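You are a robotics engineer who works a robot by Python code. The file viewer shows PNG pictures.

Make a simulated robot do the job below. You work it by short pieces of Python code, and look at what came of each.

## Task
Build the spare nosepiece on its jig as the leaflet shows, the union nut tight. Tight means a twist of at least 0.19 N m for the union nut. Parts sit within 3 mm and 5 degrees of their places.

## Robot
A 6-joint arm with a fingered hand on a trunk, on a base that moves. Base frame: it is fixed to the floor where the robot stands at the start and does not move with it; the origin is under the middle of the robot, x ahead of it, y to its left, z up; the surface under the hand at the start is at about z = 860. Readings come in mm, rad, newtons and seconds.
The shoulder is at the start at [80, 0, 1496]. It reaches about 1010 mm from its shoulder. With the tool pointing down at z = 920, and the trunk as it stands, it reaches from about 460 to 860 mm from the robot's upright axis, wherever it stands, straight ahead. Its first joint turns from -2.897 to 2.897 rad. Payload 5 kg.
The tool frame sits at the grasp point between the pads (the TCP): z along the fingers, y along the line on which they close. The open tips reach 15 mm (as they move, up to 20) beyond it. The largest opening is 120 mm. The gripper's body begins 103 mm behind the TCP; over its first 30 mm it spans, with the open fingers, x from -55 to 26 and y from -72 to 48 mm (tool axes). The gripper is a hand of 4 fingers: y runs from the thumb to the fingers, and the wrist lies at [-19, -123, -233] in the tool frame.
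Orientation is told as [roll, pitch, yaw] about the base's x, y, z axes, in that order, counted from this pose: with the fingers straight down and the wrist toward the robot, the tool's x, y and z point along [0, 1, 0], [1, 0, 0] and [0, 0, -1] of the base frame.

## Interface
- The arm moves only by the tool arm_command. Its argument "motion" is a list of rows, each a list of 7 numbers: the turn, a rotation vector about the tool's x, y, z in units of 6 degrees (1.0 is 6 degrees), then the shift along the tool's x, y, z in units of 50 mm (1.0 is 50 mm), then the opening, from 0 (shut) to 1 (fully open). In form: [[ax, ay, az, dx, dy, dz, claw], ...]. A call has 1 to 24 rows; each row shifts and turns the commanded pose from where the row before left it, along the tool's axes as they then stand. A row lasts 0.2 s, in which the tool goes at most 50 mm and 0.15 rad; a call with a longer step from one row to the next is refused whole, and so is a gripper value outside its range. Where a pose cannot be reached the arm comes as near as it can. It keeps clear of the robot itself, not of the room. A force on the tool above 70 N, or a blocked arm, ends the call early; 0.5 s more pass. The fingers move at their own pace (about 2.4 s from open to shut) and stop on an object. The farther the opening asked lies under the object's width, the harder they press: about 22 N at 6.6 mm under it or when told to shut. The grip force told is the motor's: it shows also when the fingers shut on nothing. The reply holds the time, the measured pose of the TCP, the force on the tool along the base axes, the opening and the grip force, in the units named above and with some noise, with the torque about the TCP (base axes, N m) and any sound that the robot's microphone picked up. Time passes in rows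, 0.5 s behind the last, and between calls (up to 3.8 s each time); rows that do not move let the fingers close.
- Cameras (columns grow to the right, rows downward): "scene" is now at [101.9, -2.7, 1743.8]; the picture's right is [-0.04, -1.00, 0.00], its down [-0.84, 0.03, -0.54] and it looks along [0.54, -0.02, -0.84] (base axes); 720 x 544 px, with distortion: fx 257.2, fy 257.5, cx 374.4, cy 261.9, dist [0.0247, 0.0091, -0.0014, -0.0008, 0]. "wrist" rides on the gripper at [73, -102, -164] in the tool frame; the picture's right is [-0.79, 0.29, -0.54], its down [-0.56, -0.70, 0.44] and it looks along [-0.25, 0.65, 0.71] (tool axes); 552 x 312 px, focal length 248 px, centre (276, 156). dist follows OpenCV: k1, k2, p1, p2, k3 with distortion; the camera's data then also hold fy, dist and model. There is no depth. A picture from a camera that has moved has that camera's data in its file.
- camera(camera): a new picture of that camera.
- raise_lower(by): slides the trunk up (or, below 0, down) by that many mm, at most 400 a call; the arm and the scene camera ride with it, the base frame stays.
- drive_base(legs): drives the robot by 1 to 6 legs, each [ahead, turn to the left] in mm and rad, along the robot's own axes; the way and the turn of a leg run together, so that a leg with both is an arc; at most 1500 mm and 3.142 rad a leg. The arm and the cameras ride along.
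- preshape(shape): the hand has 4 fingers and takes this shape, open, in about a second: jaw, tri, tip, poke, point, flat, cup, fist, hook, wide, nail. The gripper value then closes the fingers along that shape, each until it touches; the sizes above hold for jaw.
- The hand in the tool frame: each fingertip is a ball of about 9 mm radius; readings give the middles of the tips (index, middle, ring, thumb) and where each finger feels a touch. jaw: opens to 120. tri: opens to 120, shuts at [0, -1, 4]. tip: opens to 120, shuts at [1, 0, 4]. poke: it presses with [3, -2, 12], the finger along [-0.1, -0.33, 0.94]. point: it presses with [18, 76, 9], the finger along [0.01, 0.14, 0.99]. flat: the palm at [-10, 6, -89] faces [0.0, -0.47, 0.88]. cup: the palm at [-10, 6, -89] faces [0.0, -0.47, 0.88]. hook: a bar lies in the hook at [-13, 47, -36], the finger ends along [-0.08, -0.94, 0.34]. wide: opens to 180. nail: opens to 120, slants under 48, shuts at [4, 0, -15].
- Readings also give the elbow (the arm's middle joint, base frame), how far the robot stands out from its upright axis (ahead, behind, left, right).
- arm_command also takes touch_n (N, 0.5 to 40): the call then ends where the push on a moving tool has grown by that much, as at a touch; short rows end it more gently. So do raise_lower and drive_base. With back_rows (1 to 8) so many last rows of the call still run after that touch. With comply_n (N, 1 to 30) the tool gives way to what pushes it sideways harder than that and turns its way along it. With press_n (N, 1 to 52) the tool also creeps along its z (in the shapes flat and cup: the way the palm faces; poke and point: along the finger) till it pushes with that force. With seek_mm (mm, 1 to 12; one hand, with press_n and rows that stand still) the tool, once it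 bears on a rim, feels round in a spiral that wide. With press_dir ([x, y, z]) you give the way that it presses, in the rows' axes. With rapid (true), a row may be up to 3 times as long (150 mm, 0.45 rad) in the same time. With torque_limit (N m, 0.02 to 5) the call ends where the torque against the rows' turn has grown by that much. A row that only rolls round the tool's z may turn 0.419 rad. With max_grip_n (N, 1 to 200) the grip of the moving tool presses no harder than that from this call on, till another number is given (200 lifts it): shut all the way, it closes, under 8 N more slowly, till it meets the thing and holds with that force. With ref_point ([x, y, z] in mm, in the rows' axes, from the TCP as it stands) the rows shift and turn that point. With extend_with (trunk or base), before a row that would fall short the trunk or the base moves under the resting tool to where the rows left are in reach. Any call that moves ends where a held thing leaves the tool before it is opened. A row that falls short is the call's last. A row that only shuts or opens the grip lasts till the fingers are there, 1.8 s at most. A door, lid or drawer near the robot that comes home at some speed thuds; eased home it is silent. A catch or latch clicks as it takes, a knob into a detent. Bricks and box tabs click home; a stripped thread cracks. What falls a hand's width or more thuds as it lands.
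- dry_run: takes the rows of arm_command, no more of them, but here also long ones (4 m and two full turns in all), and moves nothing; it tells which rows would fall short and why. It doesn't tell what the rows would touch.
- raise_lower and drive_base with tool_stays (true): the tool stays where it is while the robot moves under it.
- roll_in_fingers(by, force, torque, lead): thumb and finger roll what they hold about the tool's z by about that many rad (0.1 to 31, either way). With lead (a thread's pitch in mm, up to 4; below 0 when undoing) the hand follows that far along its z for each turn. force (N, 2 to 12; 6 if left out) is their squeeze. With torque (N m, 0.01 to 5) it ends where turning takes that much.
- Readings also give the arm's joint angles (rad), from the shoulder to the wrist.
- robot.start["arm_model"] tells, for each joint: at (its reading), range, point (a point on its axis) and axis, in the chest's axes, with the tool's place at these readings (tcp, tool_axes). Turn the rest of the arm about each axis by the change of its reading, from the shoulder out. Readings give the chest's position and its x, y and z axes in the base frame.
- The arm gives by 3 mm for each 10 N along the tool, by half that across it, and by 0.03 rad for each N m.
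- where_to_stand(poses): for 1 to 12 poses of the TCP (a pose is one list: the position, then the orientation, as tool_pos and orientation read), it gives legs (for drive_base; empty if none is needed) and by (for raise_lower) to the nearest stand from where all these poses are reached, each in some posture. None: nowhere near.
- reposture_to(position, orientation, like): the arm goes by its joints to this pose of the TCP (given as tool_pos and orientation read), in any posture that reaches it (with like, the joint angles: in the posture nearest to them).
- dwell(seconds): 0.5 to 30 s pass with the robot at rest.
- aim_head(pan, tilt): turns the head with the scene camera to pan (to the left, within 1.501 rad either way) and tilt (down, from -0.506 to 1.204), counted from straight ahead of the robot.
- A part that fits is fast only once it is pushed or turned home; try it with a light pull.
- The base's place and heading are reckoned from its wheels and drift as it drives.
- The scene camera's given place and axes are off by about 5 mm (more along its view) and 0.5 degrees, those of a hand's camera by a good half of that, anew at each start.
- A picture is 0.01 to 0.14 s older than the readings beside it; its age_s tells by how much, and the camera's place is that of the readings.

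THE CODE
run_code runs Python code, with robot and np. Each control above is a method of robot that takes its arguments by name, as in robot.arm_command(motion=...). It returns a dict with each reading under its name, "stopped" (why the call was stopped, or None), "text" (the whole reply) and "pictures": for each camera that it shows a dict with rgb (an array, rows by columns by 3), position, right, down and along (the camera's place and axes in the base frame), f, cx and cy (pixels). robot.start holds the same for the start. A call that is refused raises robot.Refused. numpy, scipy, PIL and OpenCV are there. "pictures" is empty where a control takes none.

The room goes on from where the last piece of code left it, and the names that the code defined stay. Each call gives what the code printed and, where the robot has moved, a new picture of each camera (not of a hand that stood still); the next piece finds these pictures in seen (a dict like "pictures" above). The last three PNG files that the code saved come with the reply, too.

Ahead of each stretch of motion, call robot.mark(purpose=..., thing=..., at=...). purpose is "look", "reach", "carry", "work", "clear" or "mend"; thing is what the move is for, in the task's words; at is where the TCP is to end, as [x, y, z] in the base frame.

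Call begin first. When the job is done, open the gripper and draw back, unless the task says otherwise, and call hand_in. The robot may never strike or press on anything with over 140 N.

Request:
begin()

```text
The code runs in /workdir/runs/start0.
t: 0.0
tool_pos: [691.2, 180.4, 1193.8]
orientation: [-0.001, -0.001, 0.001]
contact_force: [0.2, -0.8, 0.1]
moment: [-0.01, 0.02, -0.01]
finger_gap: 119.5
grasp_force: 0.1
shape: jaw
fingertips: [[7.9, 68.4, 3.5], [-13.8, 69.2, 4.5], [-35.8, 68.3, 0.7], [0.1, -68.4, 2.4]]
joint angles: [-0.318, 0.627, 0.0, 1.833, -0.195, -1.833, 0.206]
elbow: [334.8, 82.1, 1186.5]
trunk travel left (down, up): [-775.0, 65.0]
robot x, y, heading: [0.1, -1.3, -0.001]
stands out: [783.0, 296.0, 338.0, 338.0]
chest position: [1.0, -0.3, 1495.7]
chest axes: [[1.0, 0.0, -0.0001], [0.0, 1.0, -0.0001], [0.0001, 0.0001, 1.0]]
head pan, tilt: [-0.04, 0.998]
at 0 s; pictures: scene, wrist
```

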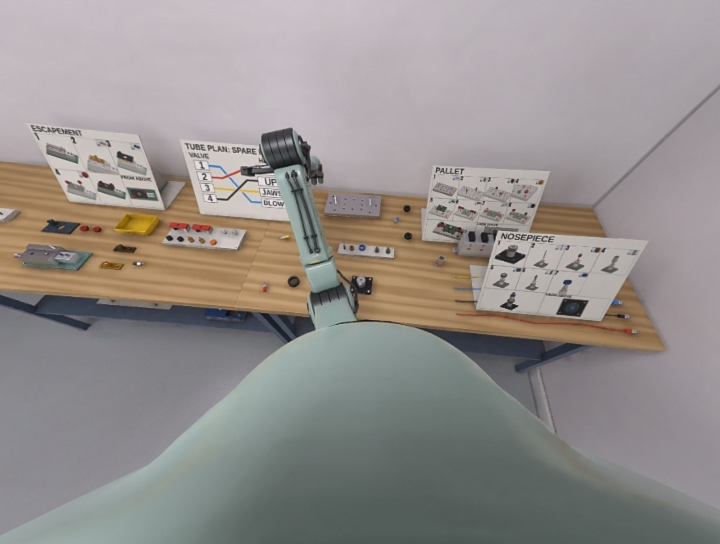

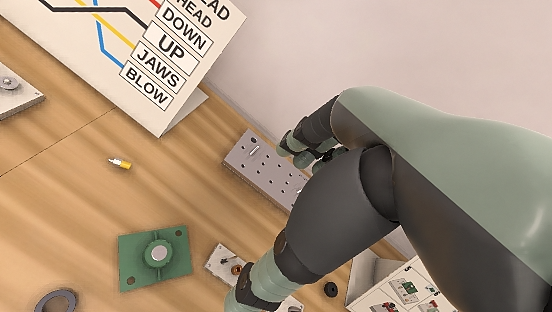

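```python
from PIL import Image
import cv2
s=robot.start
print(s.keys())
for k,v in s['pictures'].items():
    print(k,{a:(b if a!='rgb' else b.shape) for a,b in v.items()})
print(s['arm_model'])
def crop(pic,box,sc,name):
    im=Image.fromarray(pic['rgb'] if isinstance(pic,dict) else pic).crop(box)
    im=im.resize((int(im.width*sc),int(im.height*sc)),Image.LANCZOS); im.save(name)
crop(s['pictures']['scene'],(460,220,660,340),6,'a.png')
crop(s['pictures']['scene'],(240,180,480,320),5,'b.png')
```

```text
dict_keys(['stopped', 'text', 't', 'tool_pos', 'orientation', 'contact_force', 'moment', 'finger_gap', 'grasp_force', 'shape', 'fingertips', 'joint angles', 'elbow', 'trunk travel left (down, up)', 'robot x, y, heading', 'stands out', 'chest position', 'chest axes', 'head pan, tilt', 'pictures', 'arm_model'])
scene {'position': array([ 101.9,   -2.7, 1743.8]), 'right': array([-3.960e-02, -9.992e-01,  1.000e-04]), 'down': array([-0.8395,  0.0332, -0.5423]), 'along': array([ 0.5419, -0.0215, -0.8402]), 'f': 257.2, 'cx': 374.4, 'cy': 261.9, 'fy': 257.5, 'dist': array([ 0.0247,  0.0091, -0.0014, -0.0008,  0.    ]), 'model': 'radial', 'age_s': 0.026, 'rgb': (544, 720, 3)}
wrist {'position': array([ 588.1,  253.3, 1358.7]), 'right': array([ 0.2897, -0.7893,  0.5413]), 'down': array([-0.7009, -0.56  , -0.4417]), 'along': array([ 0.6518, -0.2515, -0.7156]), 'f': 247.8, 'cx': 276.0, 'cy': 156.0, 'age_s': 0.027, 'rgb': (312, 552, 3)}
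{'at': [-0.31765, 0.6257, 0.0, 1.83329, -0.19565, -1.83294, 0.2056], 'range': [[-2.86234, 2.86234], [-1.15192, 2.16421], [0.0, 0.0], [0.03491, 2.56563], [-2.86234, 2.86234], [-2.00713, 2.00713], [-3.00197, 3.00197]], 'point': [[79.8, -0.1, 105.1], [79.8, -0.1, 0.1], [147.8, 22.3, -98.9], [336.2, 84.2, -307.2], [429.9, 115.0, -247.2], [568.4, 160.6, -67.8], [610.5, 160.6, -123.7]], 'axis': [[0.0001, 0.0001, -1.0], [0.3124, -0.95, 0.0], [0.0, 0.0, 0.0], [0.3124, -0.95, 0.0], [0.5991, 0.197, 0.776], [0.1631, -0.979, 0.1226], [0.6019, 0.0003, -0.7986]], 'slides': [False, False, False, False, False, False, False], 'tcp': [691.3, 180.1, -300.8], 'tool_axes': [[-0.0001, 1.0, 0.0002], [1.0, 0.0001, 0.0001], [0.0001, 0.0002, -1.0]]}
at 0 s; pictures: a.png, b.png
```

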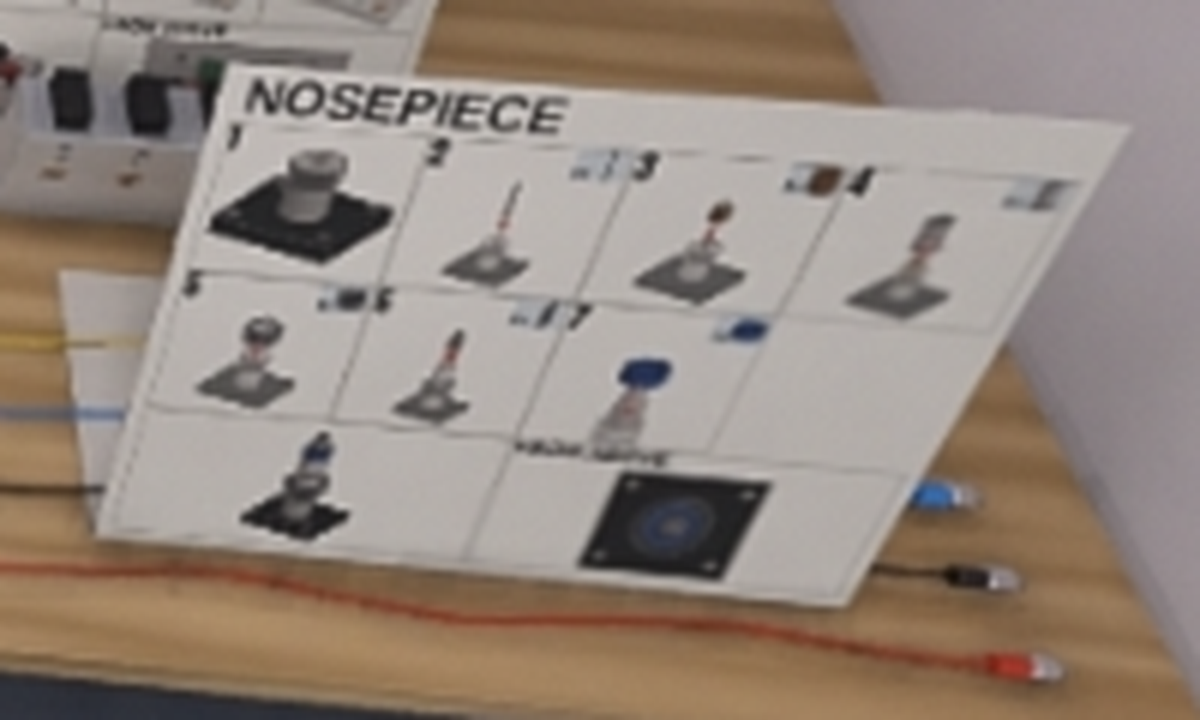

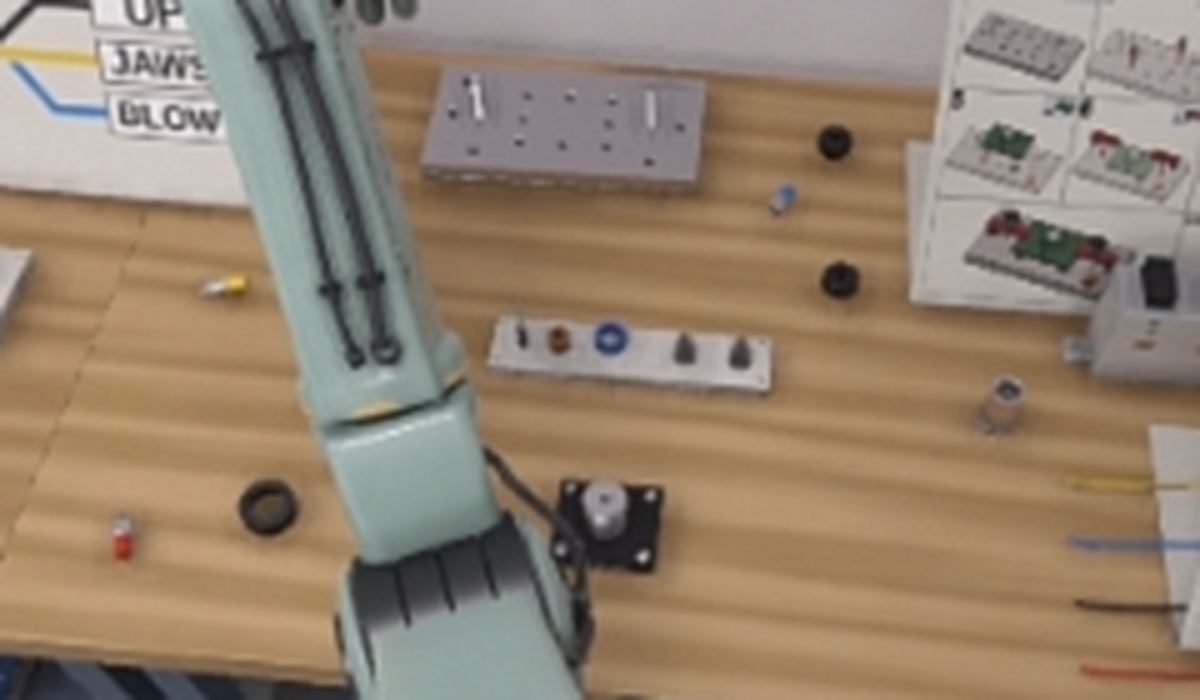

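```python
from scipy.spatial.transform import Rotation as Rot
np.set_printoptions(precision=3,suppress=True,linewidth=150)
def ray(pic,u,v):
    fy=pic.get('fy',pic['f'])
    if 'dist' in pic:
        K=np.array([[pic['f'],0,pic['cx']],[0,fy,pic['cy']],[0,0,1.]])
        x,y=cv2.undistortPoints(np.array([[[u,v]]],float),K,np.array(pic['dist'],float))[0,0]
    else:
        x,y=(u-pic['cx'])/pic['f'],(v-pic['cy'])/fy
    d=np.array(pic['along'])+x*np.array(pic['right'])+y*np.array(pic['down'])
    return np.array(pic['position'],float),d/np.linalg.norm(d)
def onz(pic,u,v,z):
    o,d=ray(pic,u,v); return o+d*(z-o[2])/d[2]
def proj(pic,P):
    P=np.atleast_2d(np.array(P,float))-pic['position']
    c=np.stack([P@pic['right'],P@pic['down'],P@pic['along']],1)
    fy=pic.get('fy',pic['f'])
    K=np.array([[pic['f'],0,pic['cx']],[0,fy,pic['cy']],[0,0,1.]])
    uv,_=cv2.projectPoints(c,np.zeros(3),np.zeros(3),K,np.array(pic.get('dist',np.zeros(5)),float))
    return uv[:,0,:]
sc=s['pictures']['scene']
def b(u,v): return (240+u/5-0.4,180+v/5-0.4)
for n,(u,v,z) in dict(jig=(607,525,870),ring=(268,508,870),pin=(522,340,875),brown=(560,340,875),blue=(611,338,875),c1=(685,352,875),c2=(740,355,875),sleeve=(1000,420,860),black1=(840,280,865),black2=(835,143,865),red=(122,535,865),yellow=(225,287,865),rackL=(490,362,866),rackR=(770,388,866)).items():
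    print(n,onz(sc,*b(u,v),z))
def a(u,v): return (460+u/6-0.42,220+v/6-0.42)
print(onz(sc,*a(97,535),860),onz(sc,*a(848,605),860))
for z in (950,1000,1050,1100): print(z,onz(sc,*a(228,65),z),onz(sc,*a(1130,127),z))
print(onz(sc,665,350,860),onz(sc,597,207,860),onz(sc,300,314,860))
crop(s['pictures']['wrist'],(0,0,552,312),2.5,'a.png')
```

```text
jig [564.328  30.236 870.   ]
ring [589.478 290.361 870.   ]
pin [737.996  98.811 875.   ]
brown [736.771  67.196 875.   ]
blue [737.174  24.711 875.   ]
c1 [720.45 -36.36 875.  ]
c2 [715.609 -81.697 875.   ]
sleeve [ 653.108 -290.027  860.   ]
black1 [ 798.837 -174.898  865.   ]
black2 [ 961.702 -187.94   865.   ]
red [573.242 399.29  865.   ]
yellow [811.477 357.038 865.   ]
rackL [723.004 125.903 866.   ]
rackR [ 687.867 -104.927  866.   ]
[ 454.05  -386.746  860.   ] [ 396.57 -807.02  860.  ]
950 [ 742.325 -516.616  950.   ] [  665.633 -1048.809   950.   ]
1000 [ 701.986 -484.245 1000.   ] [ 630.124 -982.916 1000.   ]
1050 [ 661.647 -451.875 1050.   ] [ 594.616 -917.024 1050.   ]
1100 [ 621.307 -419.504 1100.   ] [ 559.107 -851.131 1100.   ]
[ 294.868 -950.875  860.   ] [  930.739 -1064.358   860.   ] [459.101 251.587 860.   ]
at 0 s; pictures: a.png
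```

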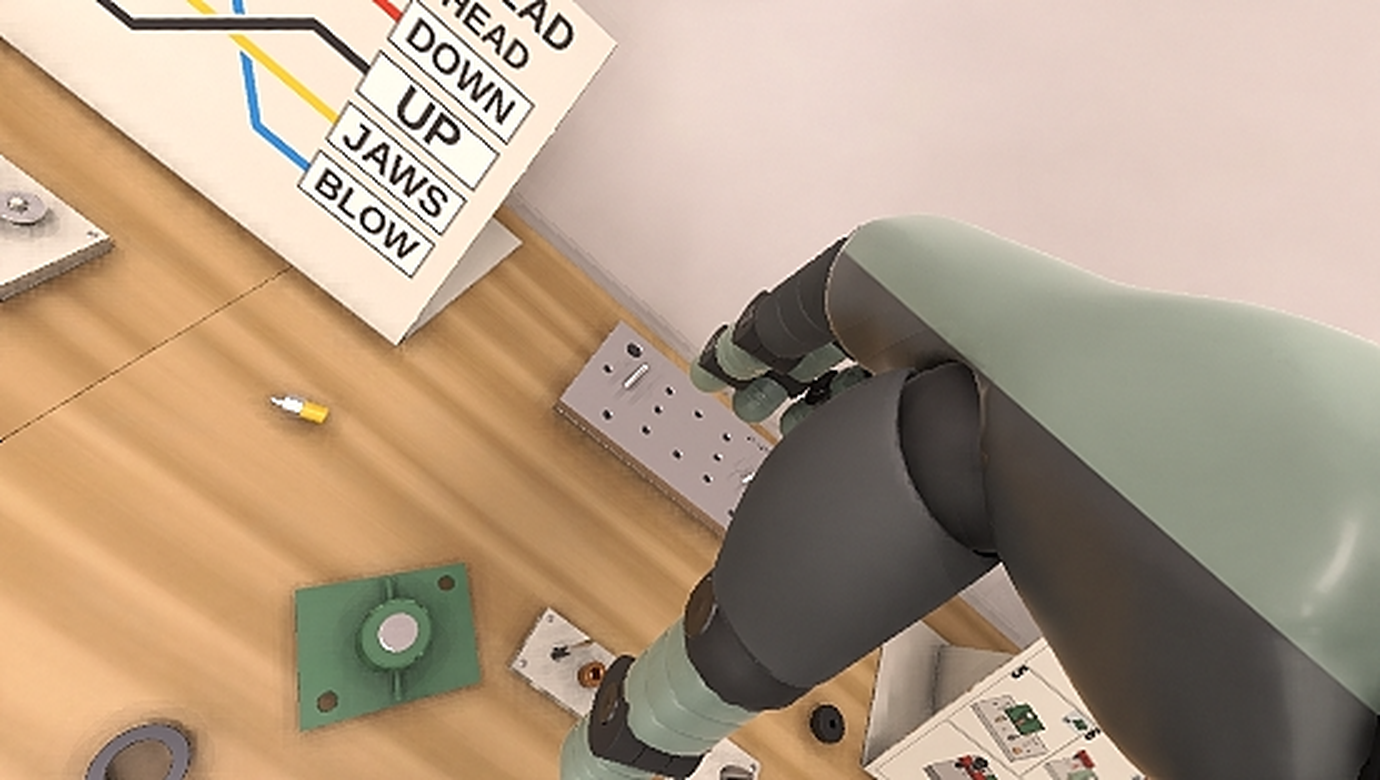

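```python
from scipy.spatial.transform import Slerp
R0=np.array([[0,1,0],[1,0,0],[0,0,-1.]]).T
def ori(r,p,y,deg=True): return Rot.from_euler('xyz',[r,p,y],degrees=deg).as_matrix()@R0
def rpy(R): return Rot.from_matrix(R@R0.T).as_euler('xyz')
last=dict(s)
def pose(r=None):
    r=r or last
    return np.array(r['tool_pos'],float),ori(*r['orientation'],deg=False)
CAMP=np.array([73,-102,-164.])
p0,Rs=pose(s); w=s['pictures']['wrist']
CAMP=Rs.T@(w['position']-p0); CAMR=Rs.T@np.stack([w['right'],w['down'],w['along']],1)
print(CAMP,CAMR)
def vcam(p,R):
    M=R@CAMR
    return dict(position=p+R@CAMP,right=M[:,0],down=M[:,1],along=M[:,2],f=247.8,cx=276.,cy=156.)
CLAW=1.0
def mkrows(wps,start=None,step=40,astep=0.13,claw0=None):
    # wps: list of (p,R,claw[,step])
    p,R=start or pose(); c=CLAW if claw0 is None else claw0
    rows=[]
    for wp in wps:
        p1,R1,c1=np.array(wp[0],float),wp[1],wp[2]
        if R1 is None: R1=R
        if c1 is None: c1=c
        st=wp[3] if len(wp)>3 else step
        rv=Rot.from_matrix(R.T@R1).as_rotvec()
        n=int(max(1,np.ceil(np.linalg.norm(p1-p)/st-1e-6),np.ceil(np.linalg.norm(rv)/astep-1e-6)))
        Rp=R
        for i in range(n):
            rows.append([*(np.degrees(rv/n)/6),*(Rp.T@(p1-p)/n/50),float(c+(c1-c)*(i+1)/n)])
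            Rp=Rp@Rot.from_rotvec(rv/n).as_matrix()
        p,R,c=p1,R1,c1
    return [[float(x) for x in r] for r in rows]
def show(r,keys=('t','stopped','tool_pos','orientation','contact_force','moment','finger_gap','grasp_force')):
    print({k:r.get(k) for k in keys})
def run(rows,**kw):
    global last,CLAW
    r=robot.arm_command(motion=rows,**kw); last=r; CLAW=rows[-1][6]; return r
def go(wps,step=40,astep=0.13,**kw):
    r=run(mkrows(wps,step=step,astep=astep),**kw); show(r); return r
card=np.array([[454,-387,860],[397,-807,860],[545,-825,1120],[605,-406,1120.]])
for yaw,pit,p in [(-50,0,(330,-600,1090)),(-45,-15,(360,-590,1120)),(-40,-15,(340,-600,1100)),(-55,-15,(380,-590,1120)),(-30,-15,(340,-640,1100))]:
    R=ori(0,pit,yaw); v=vcam(np.array(p,float),R)
    print(yaw,pit,v['position'],proj(v,card).round().tolist())
r=robot.camera(camera='wrist'); print(r['text'])
```

```text
[  72.838 -102.862 -165.076] [[-0.79  -0.559 -0.251]
 [ 0.289 -0.702  0.651]
 [-0.54   0.442  0.717]]
-50 0 [ 319.679 -474.384 1255.076] [[-47.0, 226.0], [274.0, 178.0], [334.0, 25.0], [-242.0, -226.0]]
-45 -15 [ 311.037 -438.029 1252.828] [[-93.0, 295.0], [261.0, 237.0], [313.0, 98.0], [-83.0, -77.0]]
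-40 -15 [ 277.978 -452.874 1232.828] [[-90.0, 246.0], [264.0, 233.0], [323.0, 91.0], [-48.0, -115.0]]
-55 -15 [ 358.171 -431.835 1252.828] [[-125.0, 373.0], [255.0, 230.0], [298.0, 88.0], [-237.0, -82.0]]
-30 -15 [ 253.372 -505.879 1232.828] [[-108.0, 207.0], [258.0, 250.0], [330.0, 103.0], [-20.0, -118.0]]
taken
at 0 s; pictures: none, as the robot has not moved
```

```python
from scipy.optimize import minimize
free=np.array([[8,8],[544,8],[544,105],[345,78],[270,145],[285,215],[215,304],[8,304]],np.float32)
def cost(x,ret=False):
    p=x[:3]*100; R=ori(*(x[3:]*20)); v=vcam(p,R)
    pts=np.array([card[i]*(1-t)+card[(i+1)%4]*t for i in range(4) for t in (0,.25,.5,.75)])
    uv=proj(v,pts)
    pen=sum(max(0,-cv2.pointPolygonTest(free,(float(u),float(vv)),True))**2 for u,vv in uv)
    c=uv[::4]; L=[np.linalg.norm(c[i]-c[(i+1)%4])/np.linalg.norm(card[i]-card[(i+1)%4]) for i in range(4)]
    area=cv2.contourArea(c.astype(np.float32))/(424*300)
    rad=np.hypot(p[0],p[1])
    J=-10*min(L)-10*np.sqrt(area)+0.01*pen+0.15*(x[3]**2+x[4]**2)+0.05*x[5]**2+max(0,560-rad)**2*1e-3+max(0,1080-p[2])**2*1e-3
    if ret: return p,x[3:]*20,c,L,v['position']
    return J
for x0 in ([3.3,-5,11.5,0,-.5,-1.5],[3.3,-6,11.5,0,-.5,0],[4,-4,12,0,-.5,-3]):
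    o=minimize(cost,x0,method='Powell'); o=minimize(cost,o.x,method='Nelder-Mead',options=dict(maxiter=3000)); print(o.fun,cost(o.x,True))
```

```text
-10.104932338411157 (array([ 295.872, -515.147, 1134.368]), array([  7.906, -21.205, -53.599]), array([[  7.413, 281.144],
       [264.924, 217.67 ],
       [286.079,  92.52 ],
       [  8.046,   7.946]]), [np.float64(0.6257371710725698), np.float64(0.4234897702081811), np.float64(0.6865816059513066), np.float64(0.9068309374748217)], array([ 241.511, -358.103, 1258.94 ]))
-10.636934150642935 (array([ 236.914, -770.544, 1077.672]), array([ 19.307, -25.351, -12.228]), array([[  7.296, 165.203],
       [247.606, 247.868],
       [302.41 ,  94.701],
       [ 83.719,   7.36 ]]), [np.float64(0.5995782842442086), np.float64(0.542775945498073), np.float64(0.5563463934158132), np.float64(0.5821114426968064)], array([  73.798, -720.704, 1196.184]))
-10.376409493484415 (array([ 466.908, -510.656, 1104.098]), array([-25.832,  -0.657, -68.344]), array([[  7.961, 304.628],
       [253.933, 167.506],
       [346.354,  66.151],
       [  7.711,   7.369]]), [np.float64(0.6644110406323709), np.float64(0.4576562157599202), np.float64(0.8120218415686571), np.float64(0.9866938396682722)], array([ 556.24 , -363.076, 1219.753]))
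at 0 s; pictures: none, as the robot has not moved
```

```python
cu=(card[1]-card[0]); cu/=np.linalg.norm(cu); cv_=(card[3]-card[0]); cv_-=cu*(cv_@cu); cv_/=np.linalg.norm(cv_); cn=np.cross(cu,cv_); print(cu,cv_,cn)
hand=np.array([[x,y,z] for x in(-50,25) for y,z in((-30,14),(35,14),(70,-40),(60,-120))],float)
def mk(u0,u1,v0,v1):
    reg=np.array([card[0]+cu*u+cv_*v for u,v in((u0,v0),(u1,v0),(u1,v1),(u0,v1))])
    def cost(x,ret=False):
        p=x[:3]*100; R=ori(*(x[3:]*20)); v=vcam(p,R)
        pts=np.array([reg[i]*(1-t)+reg[(i+1)%4]*t for i in range(4) for t in (0,.25,.5,.75)])
        uv=proj(v,pts)
        pen=sum(max(0,-cv2.pointPolygonTest(free,(float(u),float(vv)),True))**2 for u,vv in uv)
        c=uv[::4]; L=[np.linalg.norm(c[i]-c[(i+1)%4])/np.linalg.norm(reg[i]-reg[(i+1)%4]) for i in range(4)]
        H=p+hand@R.T; cl=((H-card[0])@cn).min()
        rad=np.hypot(*v['position'][:2])
        J=-10*min(L)-3*np.mean(L)+0.01*pen+0.3*(x[3]**2+x[4]**2)+0.1*x[5]**2+max(0,500-rad)**2*1e-3+max(0,960-H[:,2].min())**2*1e-3+max(0,70-cl)**2*1e-2
        if ret: return p,x[3:]*20,c.round().tolist(),np.round(L,2),v['position'],cl
        return J
    return cost
for reg in [(0,220,10,275),(205,424,90,275)]:
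  cost=mk(*reg)
  for x0 in ([3.8,-5,10.5,0,-.5,-1.5],[3.8,-6,10.5,0,-.5,0],[4,-6,11,0,-.5,-2.5]):
    o=minimize(cost,x0,method='Powell'); o=minimize(cost,o.x,method='Nelder-Mead',options=dict(maxiter=3000)); print(round(o.fun,2),cost(o.x,True))
```

```text
[-0.134 -0.991  0.   ] [ 0.501 -0.068  0.863] [-0.855  0.116  0.505]
-10.41 (array([ 421.593, -605.67 , 1066.543]), array([  5.882, -19.905,  -6.698]), [[7.0, 214.0], [189.0, 300.0], [302.0, 117.0], [139.0, 9.0]], array([0.92, 0.81, 0.89, 0.92]), array([ 273.965, -532.414, 1192.938]), np.float64(68.8982852235034))
-10.41 (array([ 420.488, -607.499, 1065.704]), array([  5.382, -20.158,  -5.716]), [[7.0, 209.0], [187.0, 299.0], [302.0, 117.0], [142.0, 8.0]], array([0.91, 0.81, 0.88, 0.91]), array([ 271.39 , -535.255, 1190.95 ]), np.float64(68.89522326429966))
-10.41 (array([ 418.917, -601.868, 1051.76 ]), array([ 14.191, -17.675, -20.202]), [[8.0, 257.0], [217.0, 295.0], [289.0, 93.0], [87.0, 8.0]], array([0.97, 0.81, 1.  , 0.99]), array([ 286.662, -521.08 , 1190.027]), np.float64(68.55408070942848))
-11.08 (array([ 367.216, -781.169, 1017.582]), array([ 27.725,   2.402, -36.634]), [[78.0, 201.0], [273.0, 178.0], [268.0, 12.0], [8.0, 7.0]], array([0.89, 0.89, 1.19, 1.11]), array([ 283.446, -734.235, 1201.745]), np.float64(68.6017975408748))
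-10.82 (array([ 381.532, -828.9  , 1046.01 ]), array([ 20.546, -10.543, -28.835]), [[8.0, 204.0], [227.0, 219.0], [252.0, 65.0], [8.0, 7.0]], array([1.  , 0.84, 1.15, 1.06]), array([ 269.023, -755.235, 1204.286]), np.float64(68.58622843091493))
-11.09 (array([ 366.761, -776.317, 1015.904]), array([ 27.864,   2.402, -37.648]), [[80.0, 202.0], [275.0, 176.0], [270.0, 10.0], [8.0, 7.0]], array([0.9 , 0.9 , 1.2 , 1.12]), array([ 283.568, -728.252, 1200.036]), np.float64(68.61952697101125))
at 0 s; pictures: none, as the robot has not moved
```

```python
RA=ori(8,-19,-12); pA=np.array([410,-600,1075.])
pm=np.array([470,-300,1170.]); Rm=ori(5,-12,-8)
rows=mkrows([(pm,Rm,0.3),(pA,RA,0.3)],step=48)
print(len(rows)); print(robot.dry_run(motion=rows)['text'])
robot.mark(purpose='look',thing='nosepiece leaflet',at=pA.tolist())
last=robot.preshape(shape='tip'); print(last['text'])
r=go([(pm,Rm,0.3)],step=48); print(r['text'])
P={}
P['w1']=r['pictures'].get('wrist') ; P['s1']=r['pictures'].get('scene'); print(r['pictures'].keys())
```

```text
19
every row is in reach
fingertips at the last pose, as now bent (base frame): [[475.0, -605.0, 1095.0], [472.0, -627.0, 1091.0], [467.0, -649.0, 1093.0], [346.0, -586.0, 1051.0]]
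t: 0.9
tool_pos: [691.0, 180.4, 1194.0]
orientation: [-0.001, -0.001, 0.001]
contact_force: [0.2, -0.4, 0.1]
moment: [0.03, -0.02, -0.02]
finger_gap: 116.1
grasp_force: 0.1
shape: tip
fingertips: [[0.1, 63.7, 5.1], [-12.6, -4.0, -50.2], [-33.2, -7.8, -63.4], [0.1, -69.8, 2.0]]
joint angles: [-0.318, 0.627, 0.0, 1.834, -0.195, -1.833, 0.206]
elbow: [334.8, 82.1, 1186.5]
trunk travel left (down, up): [-775.0, 65.0]
robot x, y, heading: [0.1, -1.3, -0.001]
stands out: [768.0, 296.0, 338.0, 338.0]
chest position: [0.8, -0.3, 1495.7]
chest axes: [[1.0, 0.0, 0.0], [0.0, 1.0, -0.0001], [0.0, 0.0001, 1.0]]
head pan, tilt: [-0.04, 0.998]
{'t': 4.0, 'stopped': None, 'tool_pos': [470.9, -300.7, 1168.8], 'orientation': [0.085, -0.205, -0.137], 'contact_force': [-1.2, 0.8, 0.1], 'moment': [-0.01, 0.01, -0.03], 'finger_gap': 81.4, 'grasp_force': 0.1}
t: 4.0
tool_pos: [470.9, -300.7, 1168.8]
orientation: [0.085, -0.205, -0.137]
contact_force: [-1.2, 0.8, 0.1]
moment: [-0.01, 0.01, -0.03]
finger_gap: 81.4
grasp_force: 0.1
shape: tip
fingertips: [[-0.6, 52.8, 6.7], [-12.4, -4.7, -55.7], [-33.0, -8.5, -65.1], [-0.3, -33.4, 4.4]]
joint angles: [0.965, 0.293, 0.0, 2.222, 0.672, -1.836, -0.393]
elbow: [165.2, -129.5, 1118.1]
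joints allow a turn about the tool's z of: [1.222, -0.524]
trunk travel left (down, up): [-775.0, 65.0]
robot x, y, heading: [0.1, -1.3, -0.001]
stands out: [538.0, 296.0, 338.0, 372.0]
chest position: [0.9, -0.3, 1496.0]
chest axes: [[1.0, 0.0, -0.0004], [0.0, 1.0, -0.0007], [0.0004, 0.0007, 1.0]]
head pan, tilt: [-0.04, 0.998]
dict_keys([])
at 4 s; pictures: scene, wrist
```

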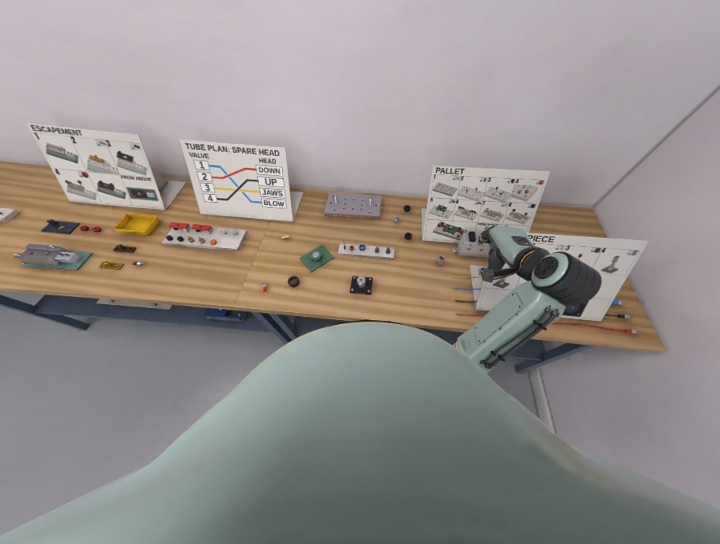

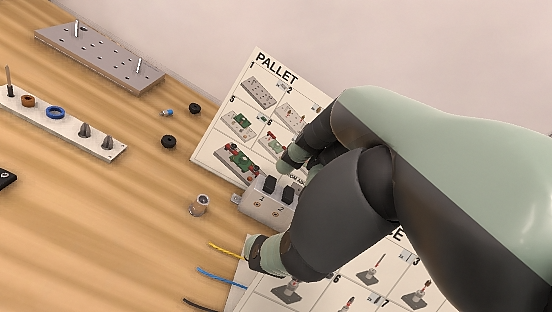

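```python
P['w1']=seen['wrist']; P['s1']=seen['scene']
print(proj(P['w1'],card), proj(P['s1'],card))
crop(P['w1'],(0,40,260,260),5,'a.png')
crop(P['s1'],(270,220,470,310),7,'b.png')
crop(P['w1'],(200,200,480,312),5,'c.png')
```

```text
[[218.73  334.194]
 [412.512 418.428]
 [513.25  298.047]
 [324.118 177.88 ]] [[475.93  308.791]
 [600.911 320.359]
 [648.097 240.824]
 [497.589 230.515]]
at 4 s; pictures: a.png, b.png, c.png
```

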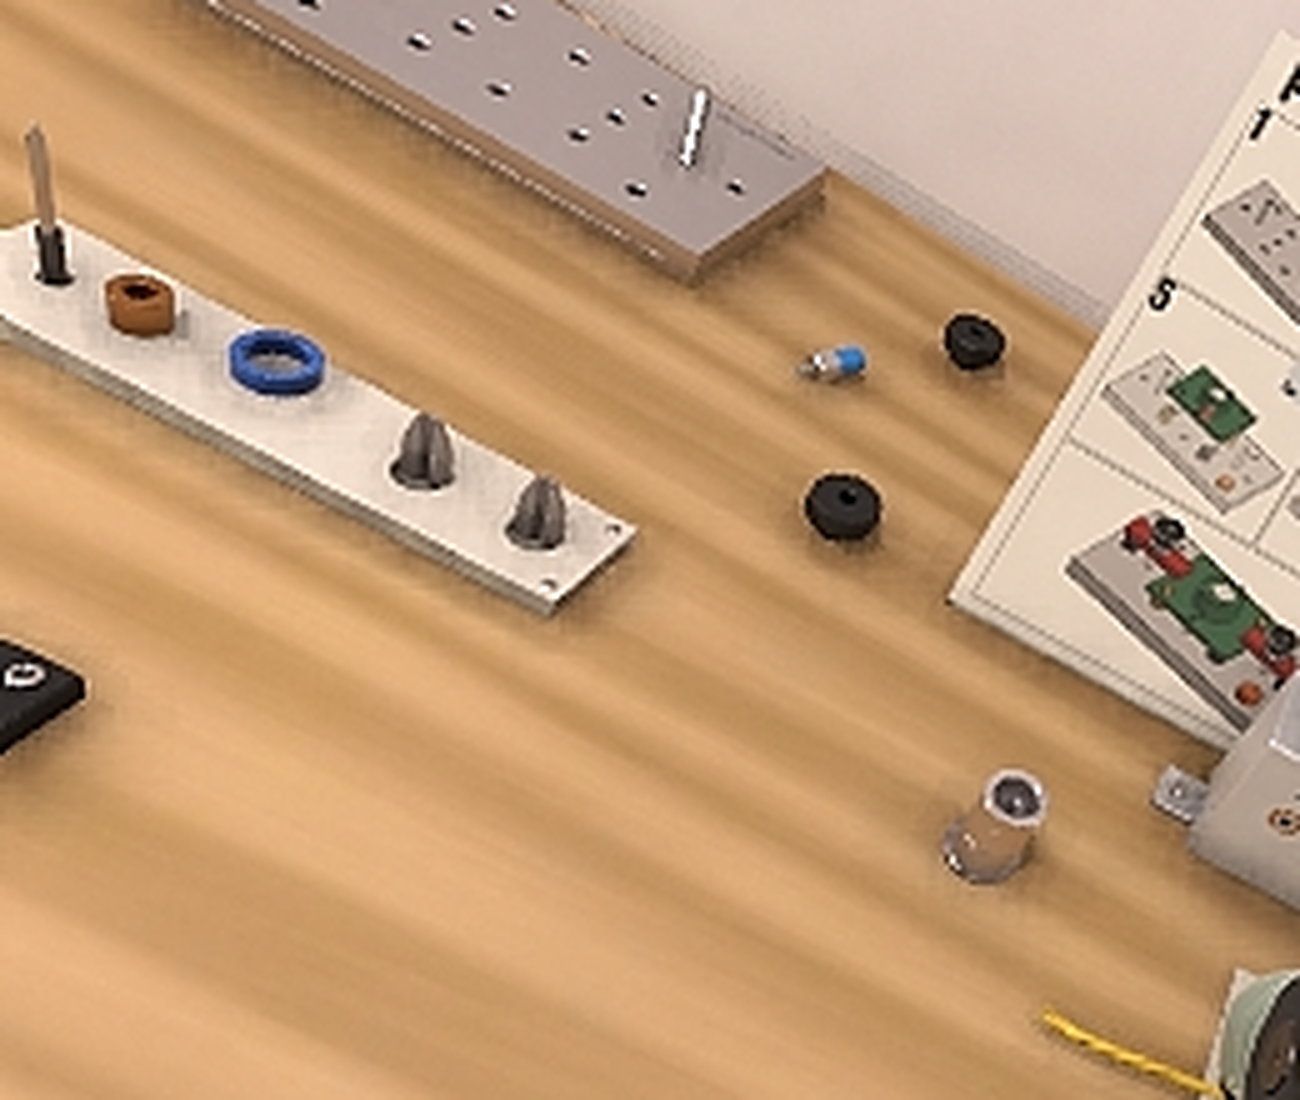

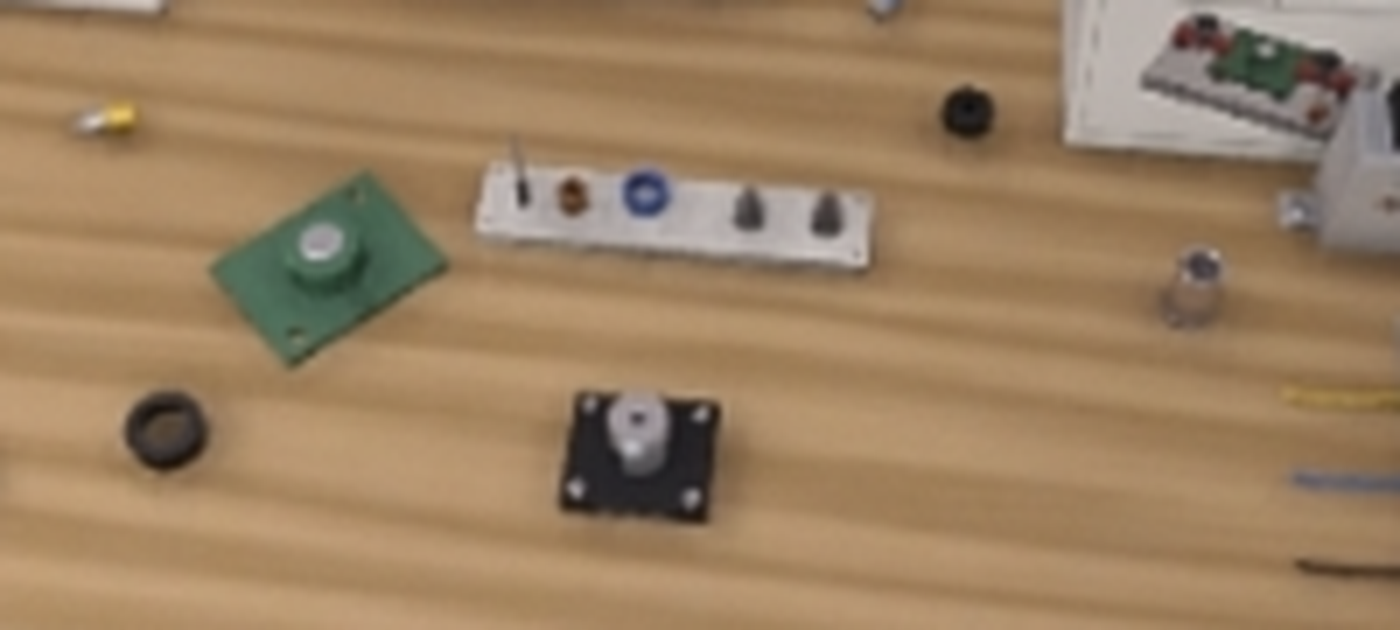

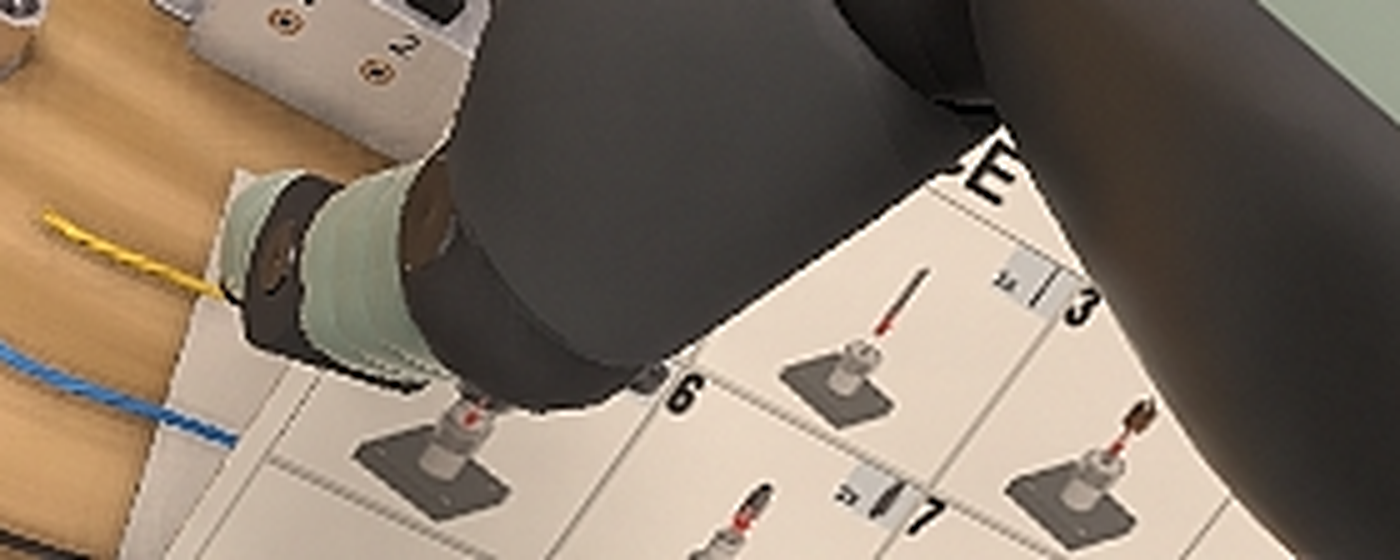

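```python
r=go([(pA,RA,0.3)],step=48); print(r['text'])
def snap(cam='wrist',n=1):
    ps=[robot.camera(camera=cam)['pictures'][cam] for _ in range(n)]
    p=dict(ps[-1])
    if n>1:
        p['rgb']=np.mean([q['rgb'] for q in ps],0).round().astype(np.uint8)
        for k in('position','right','down','along'): p[k]=np.mean([q[k] for q in ps],0)
    return p
P['wA']=snap(n=6)
def rect(pic,u0,u1,v0,v1,sc,name):
    U,V=np.meshgrid(np.arange(u0,u1,1/sc),np.arange(v1,v0,-1/sc))
    X=card[0]+U[...,None]*cu+V[...,None]*cv_
    d=X-pic['position']; z=d@pic['along']
    mx=(d@pic['right']/z*pic['f']+pic['cx']).astype(np.float32); my=(d@pic['down']/z*pic['f']+pic['cy']).astype(np.float32)
    Image.fromarray(cv2.remap(pic['rgb'],mx,my,cv2.INTER_CUBIC)).save(name)
rect(P['wA'],-10,330,-10,310,4,'a.png')
```

```text
{'t': 7.6, 'stopped': None, 'tool_pos': [407.0, -601.7, 1075.8], 'orientation': [0.146, -0.333, -0.212], 'contact_force': [-0.3, 0.0, 0.4], 'moment': [-0.01, 0.0, 0.01], 'finger_gap': 37.8, 'grasp_force': 0.0}
t: 7.6
tool_pos: [407.0, -601.7, 1075.8]
orientation: [0.146, -0.333, -0.212]
contact_force: [-0.3, 0.0, 0.4]
moment: [-0.01, 0.0, 0.01]
finger_gap: 37.8
grasp_force: 0.0
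shape: tip
fingertips: [[0.0, 27.1, 4.1], [-11.9, -5.4, -55.2], [-32.6, -7.7, -64.8], [-0.1, -28.1, 2.6]]
joint angles: [1.361, 0.686, 0.0, 1.131, 0.934, -1.48, -1.044]
elbow: [136.7, -283.4, 1205.8]
joints allow a turn about the tool's z of: [3.142, -0.698]
trunk travel left (down, up): [-775.0, 65.0]
robot x, y, heading: [0.1, -1.3, -0.001]
stands out: [453.0, 296.0, 338.0, 672.0]
chest position: [0.0, -0.6, 1495.9]
chest axes: [[1.0, 0.0, -0.0001], [0.0, 1.0, -0.0002], [0.0001, 0.0002, 1.0]]
head pan, tilt: [-0.04, 0.998]
at 8 s; pictures: scene, wrist, a.png
```

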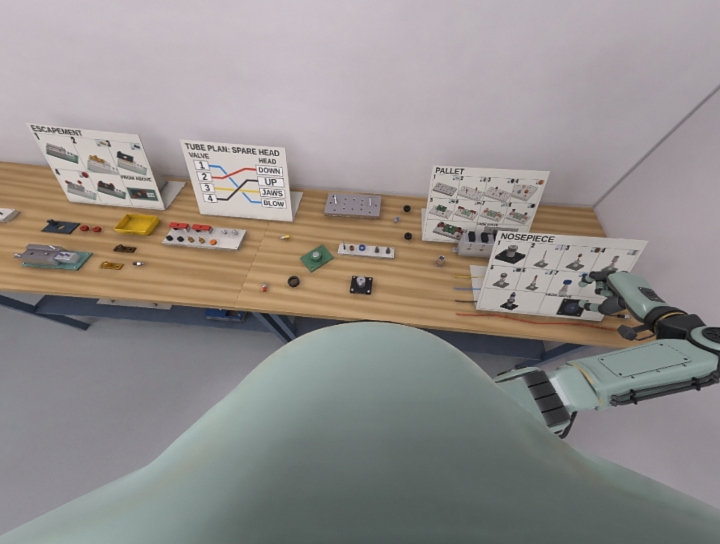

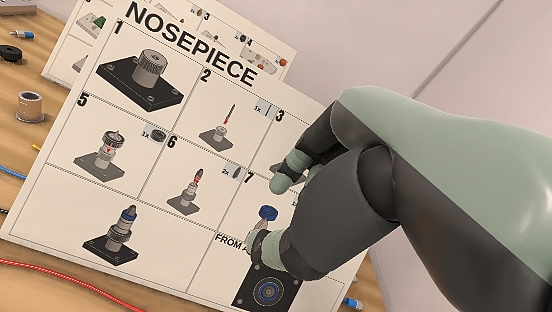

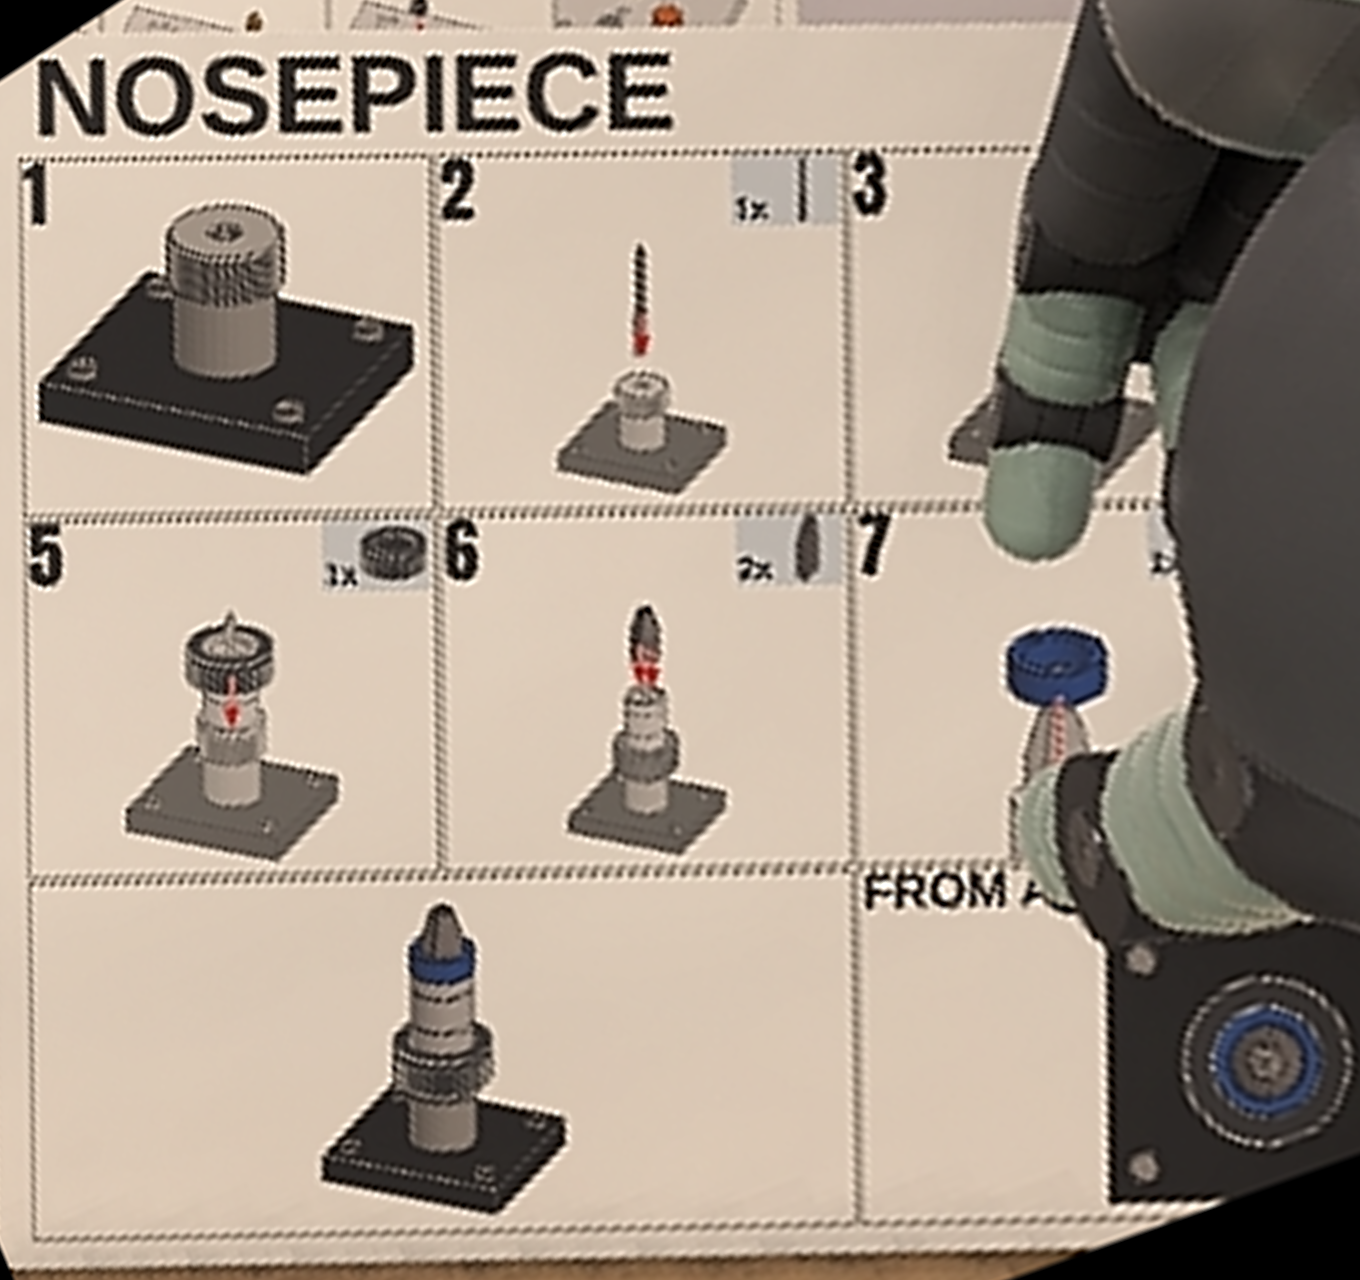

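```python
def integ(p,R,rows):
    p=p.copy();R=R.copy()
    for r in rows:
        p=p+R@np.array(r[3:6])*50; R=R@Rot.from_rotvec(np.radians(np.array(r[:3])*6)).as_matrix()
    return p,R
m1=(np.array([470.9,-300.7,1168.8]),ori(0.085,-0.205,-0.137,deg=False))
CMD=integ(pm,Rm,mkrows([(pA,RA,0.3)],start=m1,step=48))
print(CMD[0],rpy(CMD[1]))
def run(rows,**kw):
    global last,CLAW,CMD
    r=robot.arm_command(motion=rows,**kw); last=r; CLAW=rows[-1][6]
    c=integ(*CMD,rows); m=pose(r)
    if r['stopped'] or any(k in kw for k in('press_n','comply_n')) or np.linalg.norm(c[0]-m[0])>6:
        CMD=m; print('resync')
    else: CMD=c
    return r
def go(wps,step=40,astep=0.13,**kw):
    r=run(mkrows(wps,start=CMD,step=step,astep=astep),**kw); show(r); return r
pB=np.array([385,-800,1060.]); RB=ori(15,-14,-22)
v=vcam(pB,RB); print(proj(v,[card[0]+cu*u+cv_*vv for u,vv in((210,90),(424,90),(424,275),(210,275),(320,10))]).round(), ((pB+hand@RB.T-card[0])@cn).min())
print(robot.dry_run(motion=mkrows([(pB,RB,0.3)],start=CMD,step=48))['text'])
```

```text
[ 408.897 -599.019 1075.439] [ 0.142 -0.336 -0.212]
[[ 50. 189.]
 [242. 229.]
 [287.  90.]
 [ 90.  16.]
 [140. 272.]] 77.18554207599927
would fall short: row 3, 4, 5 (row 3: the arm is stretched; short by 31.0 mm and 0.035 rad; no clear posture reaches the last pose from here; with extend_with the robot looks for a place from which the rows are in reach)
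fingertips at the last pose, as now bent (base frame): [[409.0, -809.0, 1063.0], [358.0, -817.0, 1107.0], [346.0, -837.0, 1111.0], [359.0, -789.0, 1050.0]]
at 8 s; pictures: scene, wrist
```

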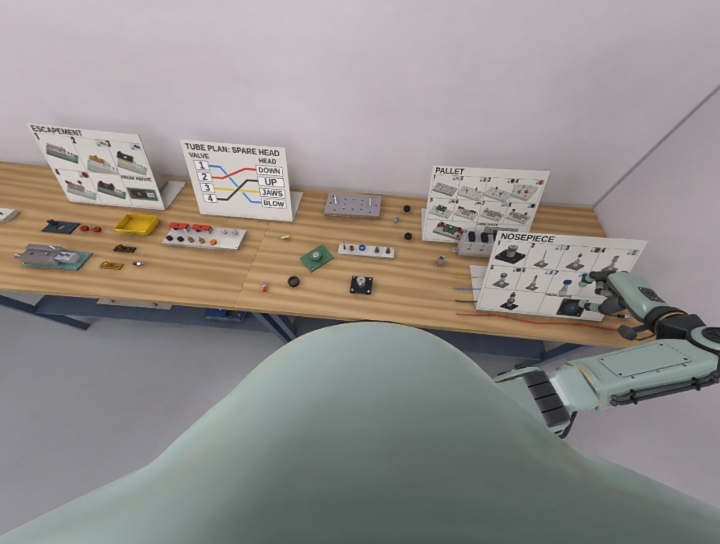

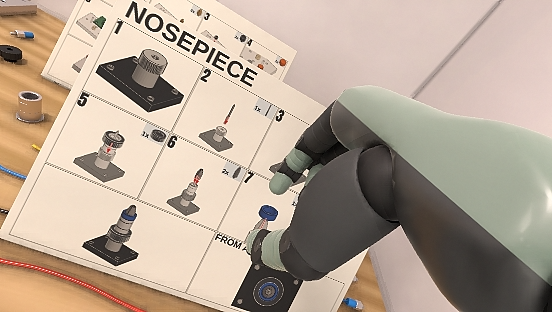

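```python
am=s['arm_model']
AT=np.array(am['at']); AX=np.array(am['axis']); PT=np.array(am['point']); RG=np.array(am['range'])
def fk(q,chest=np.array([0.5,-0.3,1495.3])):
    R=np.array(am['tool_axes']).T; p=np.array(am['tcp'])
    for i in range(6,-1,-1):
        if i==2: continue
        Q=Rot.from_rotvec(AX[i]/np.linalg.norm(AX[i])*(q[i]-AT[i])).as_matrix()
        p=PT[i]+Q@(p-PT[i]); R=Q@R
    return p+chest,R
print(fk(last['joint angles'])[0],rpy(fk(last['joint angles'])[1]))
from scipy.optimize import least_squares
IDX=[0,1,3,4,5,6]
def ik(p,R,q0=None,chest=np.array([0.5,-0.3,1495.3])):
    q0=np.array(last['joint angles'] if q0 is None else q0,float)
    def f(x):
        q=np.zeros(7);q[IDX]=x; a,B=fk(q,chest)
        return np.r_[(a-p)/300,Rot.from_matrix(B@R.T).as_rotvec()]
    o=least_squares(f,np.clip(q0[IDX],RG[IDX,0]+1e-3,RG[IDX,1]-1e-3),bounds=(RG[IDX,0],RG[IDX,1])); q=np.zeros(7);q[IDX]=o.x
    return q,np.linalg.norm(o.fun)*300
reg=[card[0]+cu*u+cv_*vv for u,vv in((210,90),(424,90),(424,275),(210,275),(320,10))]
for p,o in [((380,-760,1050),(15,-10,-45)),((380,-750,1060),(10,-15,-50)),((390,-740,1060),(12,-10,-50)),((370,-770,1040),(22,-5,-42))]:
    p=np.array(p,float);R=ori(*o)
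    print(p,o,proj(vcam(p,R),reg).round().tolist(),((p+hand@R.T-card[0])@cn).min().round(),ik(p,R))
```

```text
[ 407.962 -601.755 1074.678] [ 0.145 -0.331 -0.212]
[ 380. -760. 1050.] (15, -10, -45) [[44.0, 234.0], [254.0, 206.0], [271.0, 62.0], [16.0, 11.0], [171.0, 275.0]] 77.0 (array([ 1.385,  1.138,  0.   ,  0.208,  0.829, -0.896, -0.917]), np.float64(5.191596186987068))
[ 380. -750. 1060.] (10, -15, -50) [[21.0, 250.0], [241.0, 210.0], [262.0, 72.0], [5.0, 7.0], [157.0, 286.0]] 83.0 (array([ 1.359,  0.823,  0.   ,  0.859,  0.631, -0.98 , -0.614]), np.float64(5.956548789910828e-11))
[ 390. -740. 1060.] (12, -10, -50) [[57.0, 251.0], [258.0, 207.0], [275.0, 70.0], [25.0, 26.0], [181.0, 279.0]] 75.0 (array([ 1.34 ,  0.871,  0.   ,  0.803,  0.584, -1.042, -0.547]), np.float64(4.599625471819623e-10))
[ 370. -770. 1040.] (22, -5, -42) [[66.0, 221.0], [263.0, 194.0], [267.0, 46.0], [19.0, 21.0], [185.0, 261.0]] 79.0 (array([ 1.411,  1.141,  0.   ,  0.208,  0.824, -0.993, -0.875]), np.float64(42.224859211317415))
at 8 s; pictures: none, as the robot has not moved
```

```python
pB=np.array([380,-752,1058.]); RB=ori(10,-15,-50)
robot.mark(purpose='look',thing='nosepiece leaflet',at=pB.tolist())
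r=go([(pB,RB,0.3)],step=45)
P['wB']=snap(n=6)
rect(P['wB'],150,440,-10,310,4,'a.png')
```

```text
{'t': 9.2, 'stopped': None, 'tool_pos': [381.2, -755.0, 1056.8], 'orientation': [0.178, -0.259, -0.868], 'contact_force': [-0.1, -0.7, 0.6], 'moment': [-0.02, 0.03, 0.01], 'finger_gap': 37.8, 'grasp_force': 0.0}
at 9 s; pictures: scene, wrist, a.png
```

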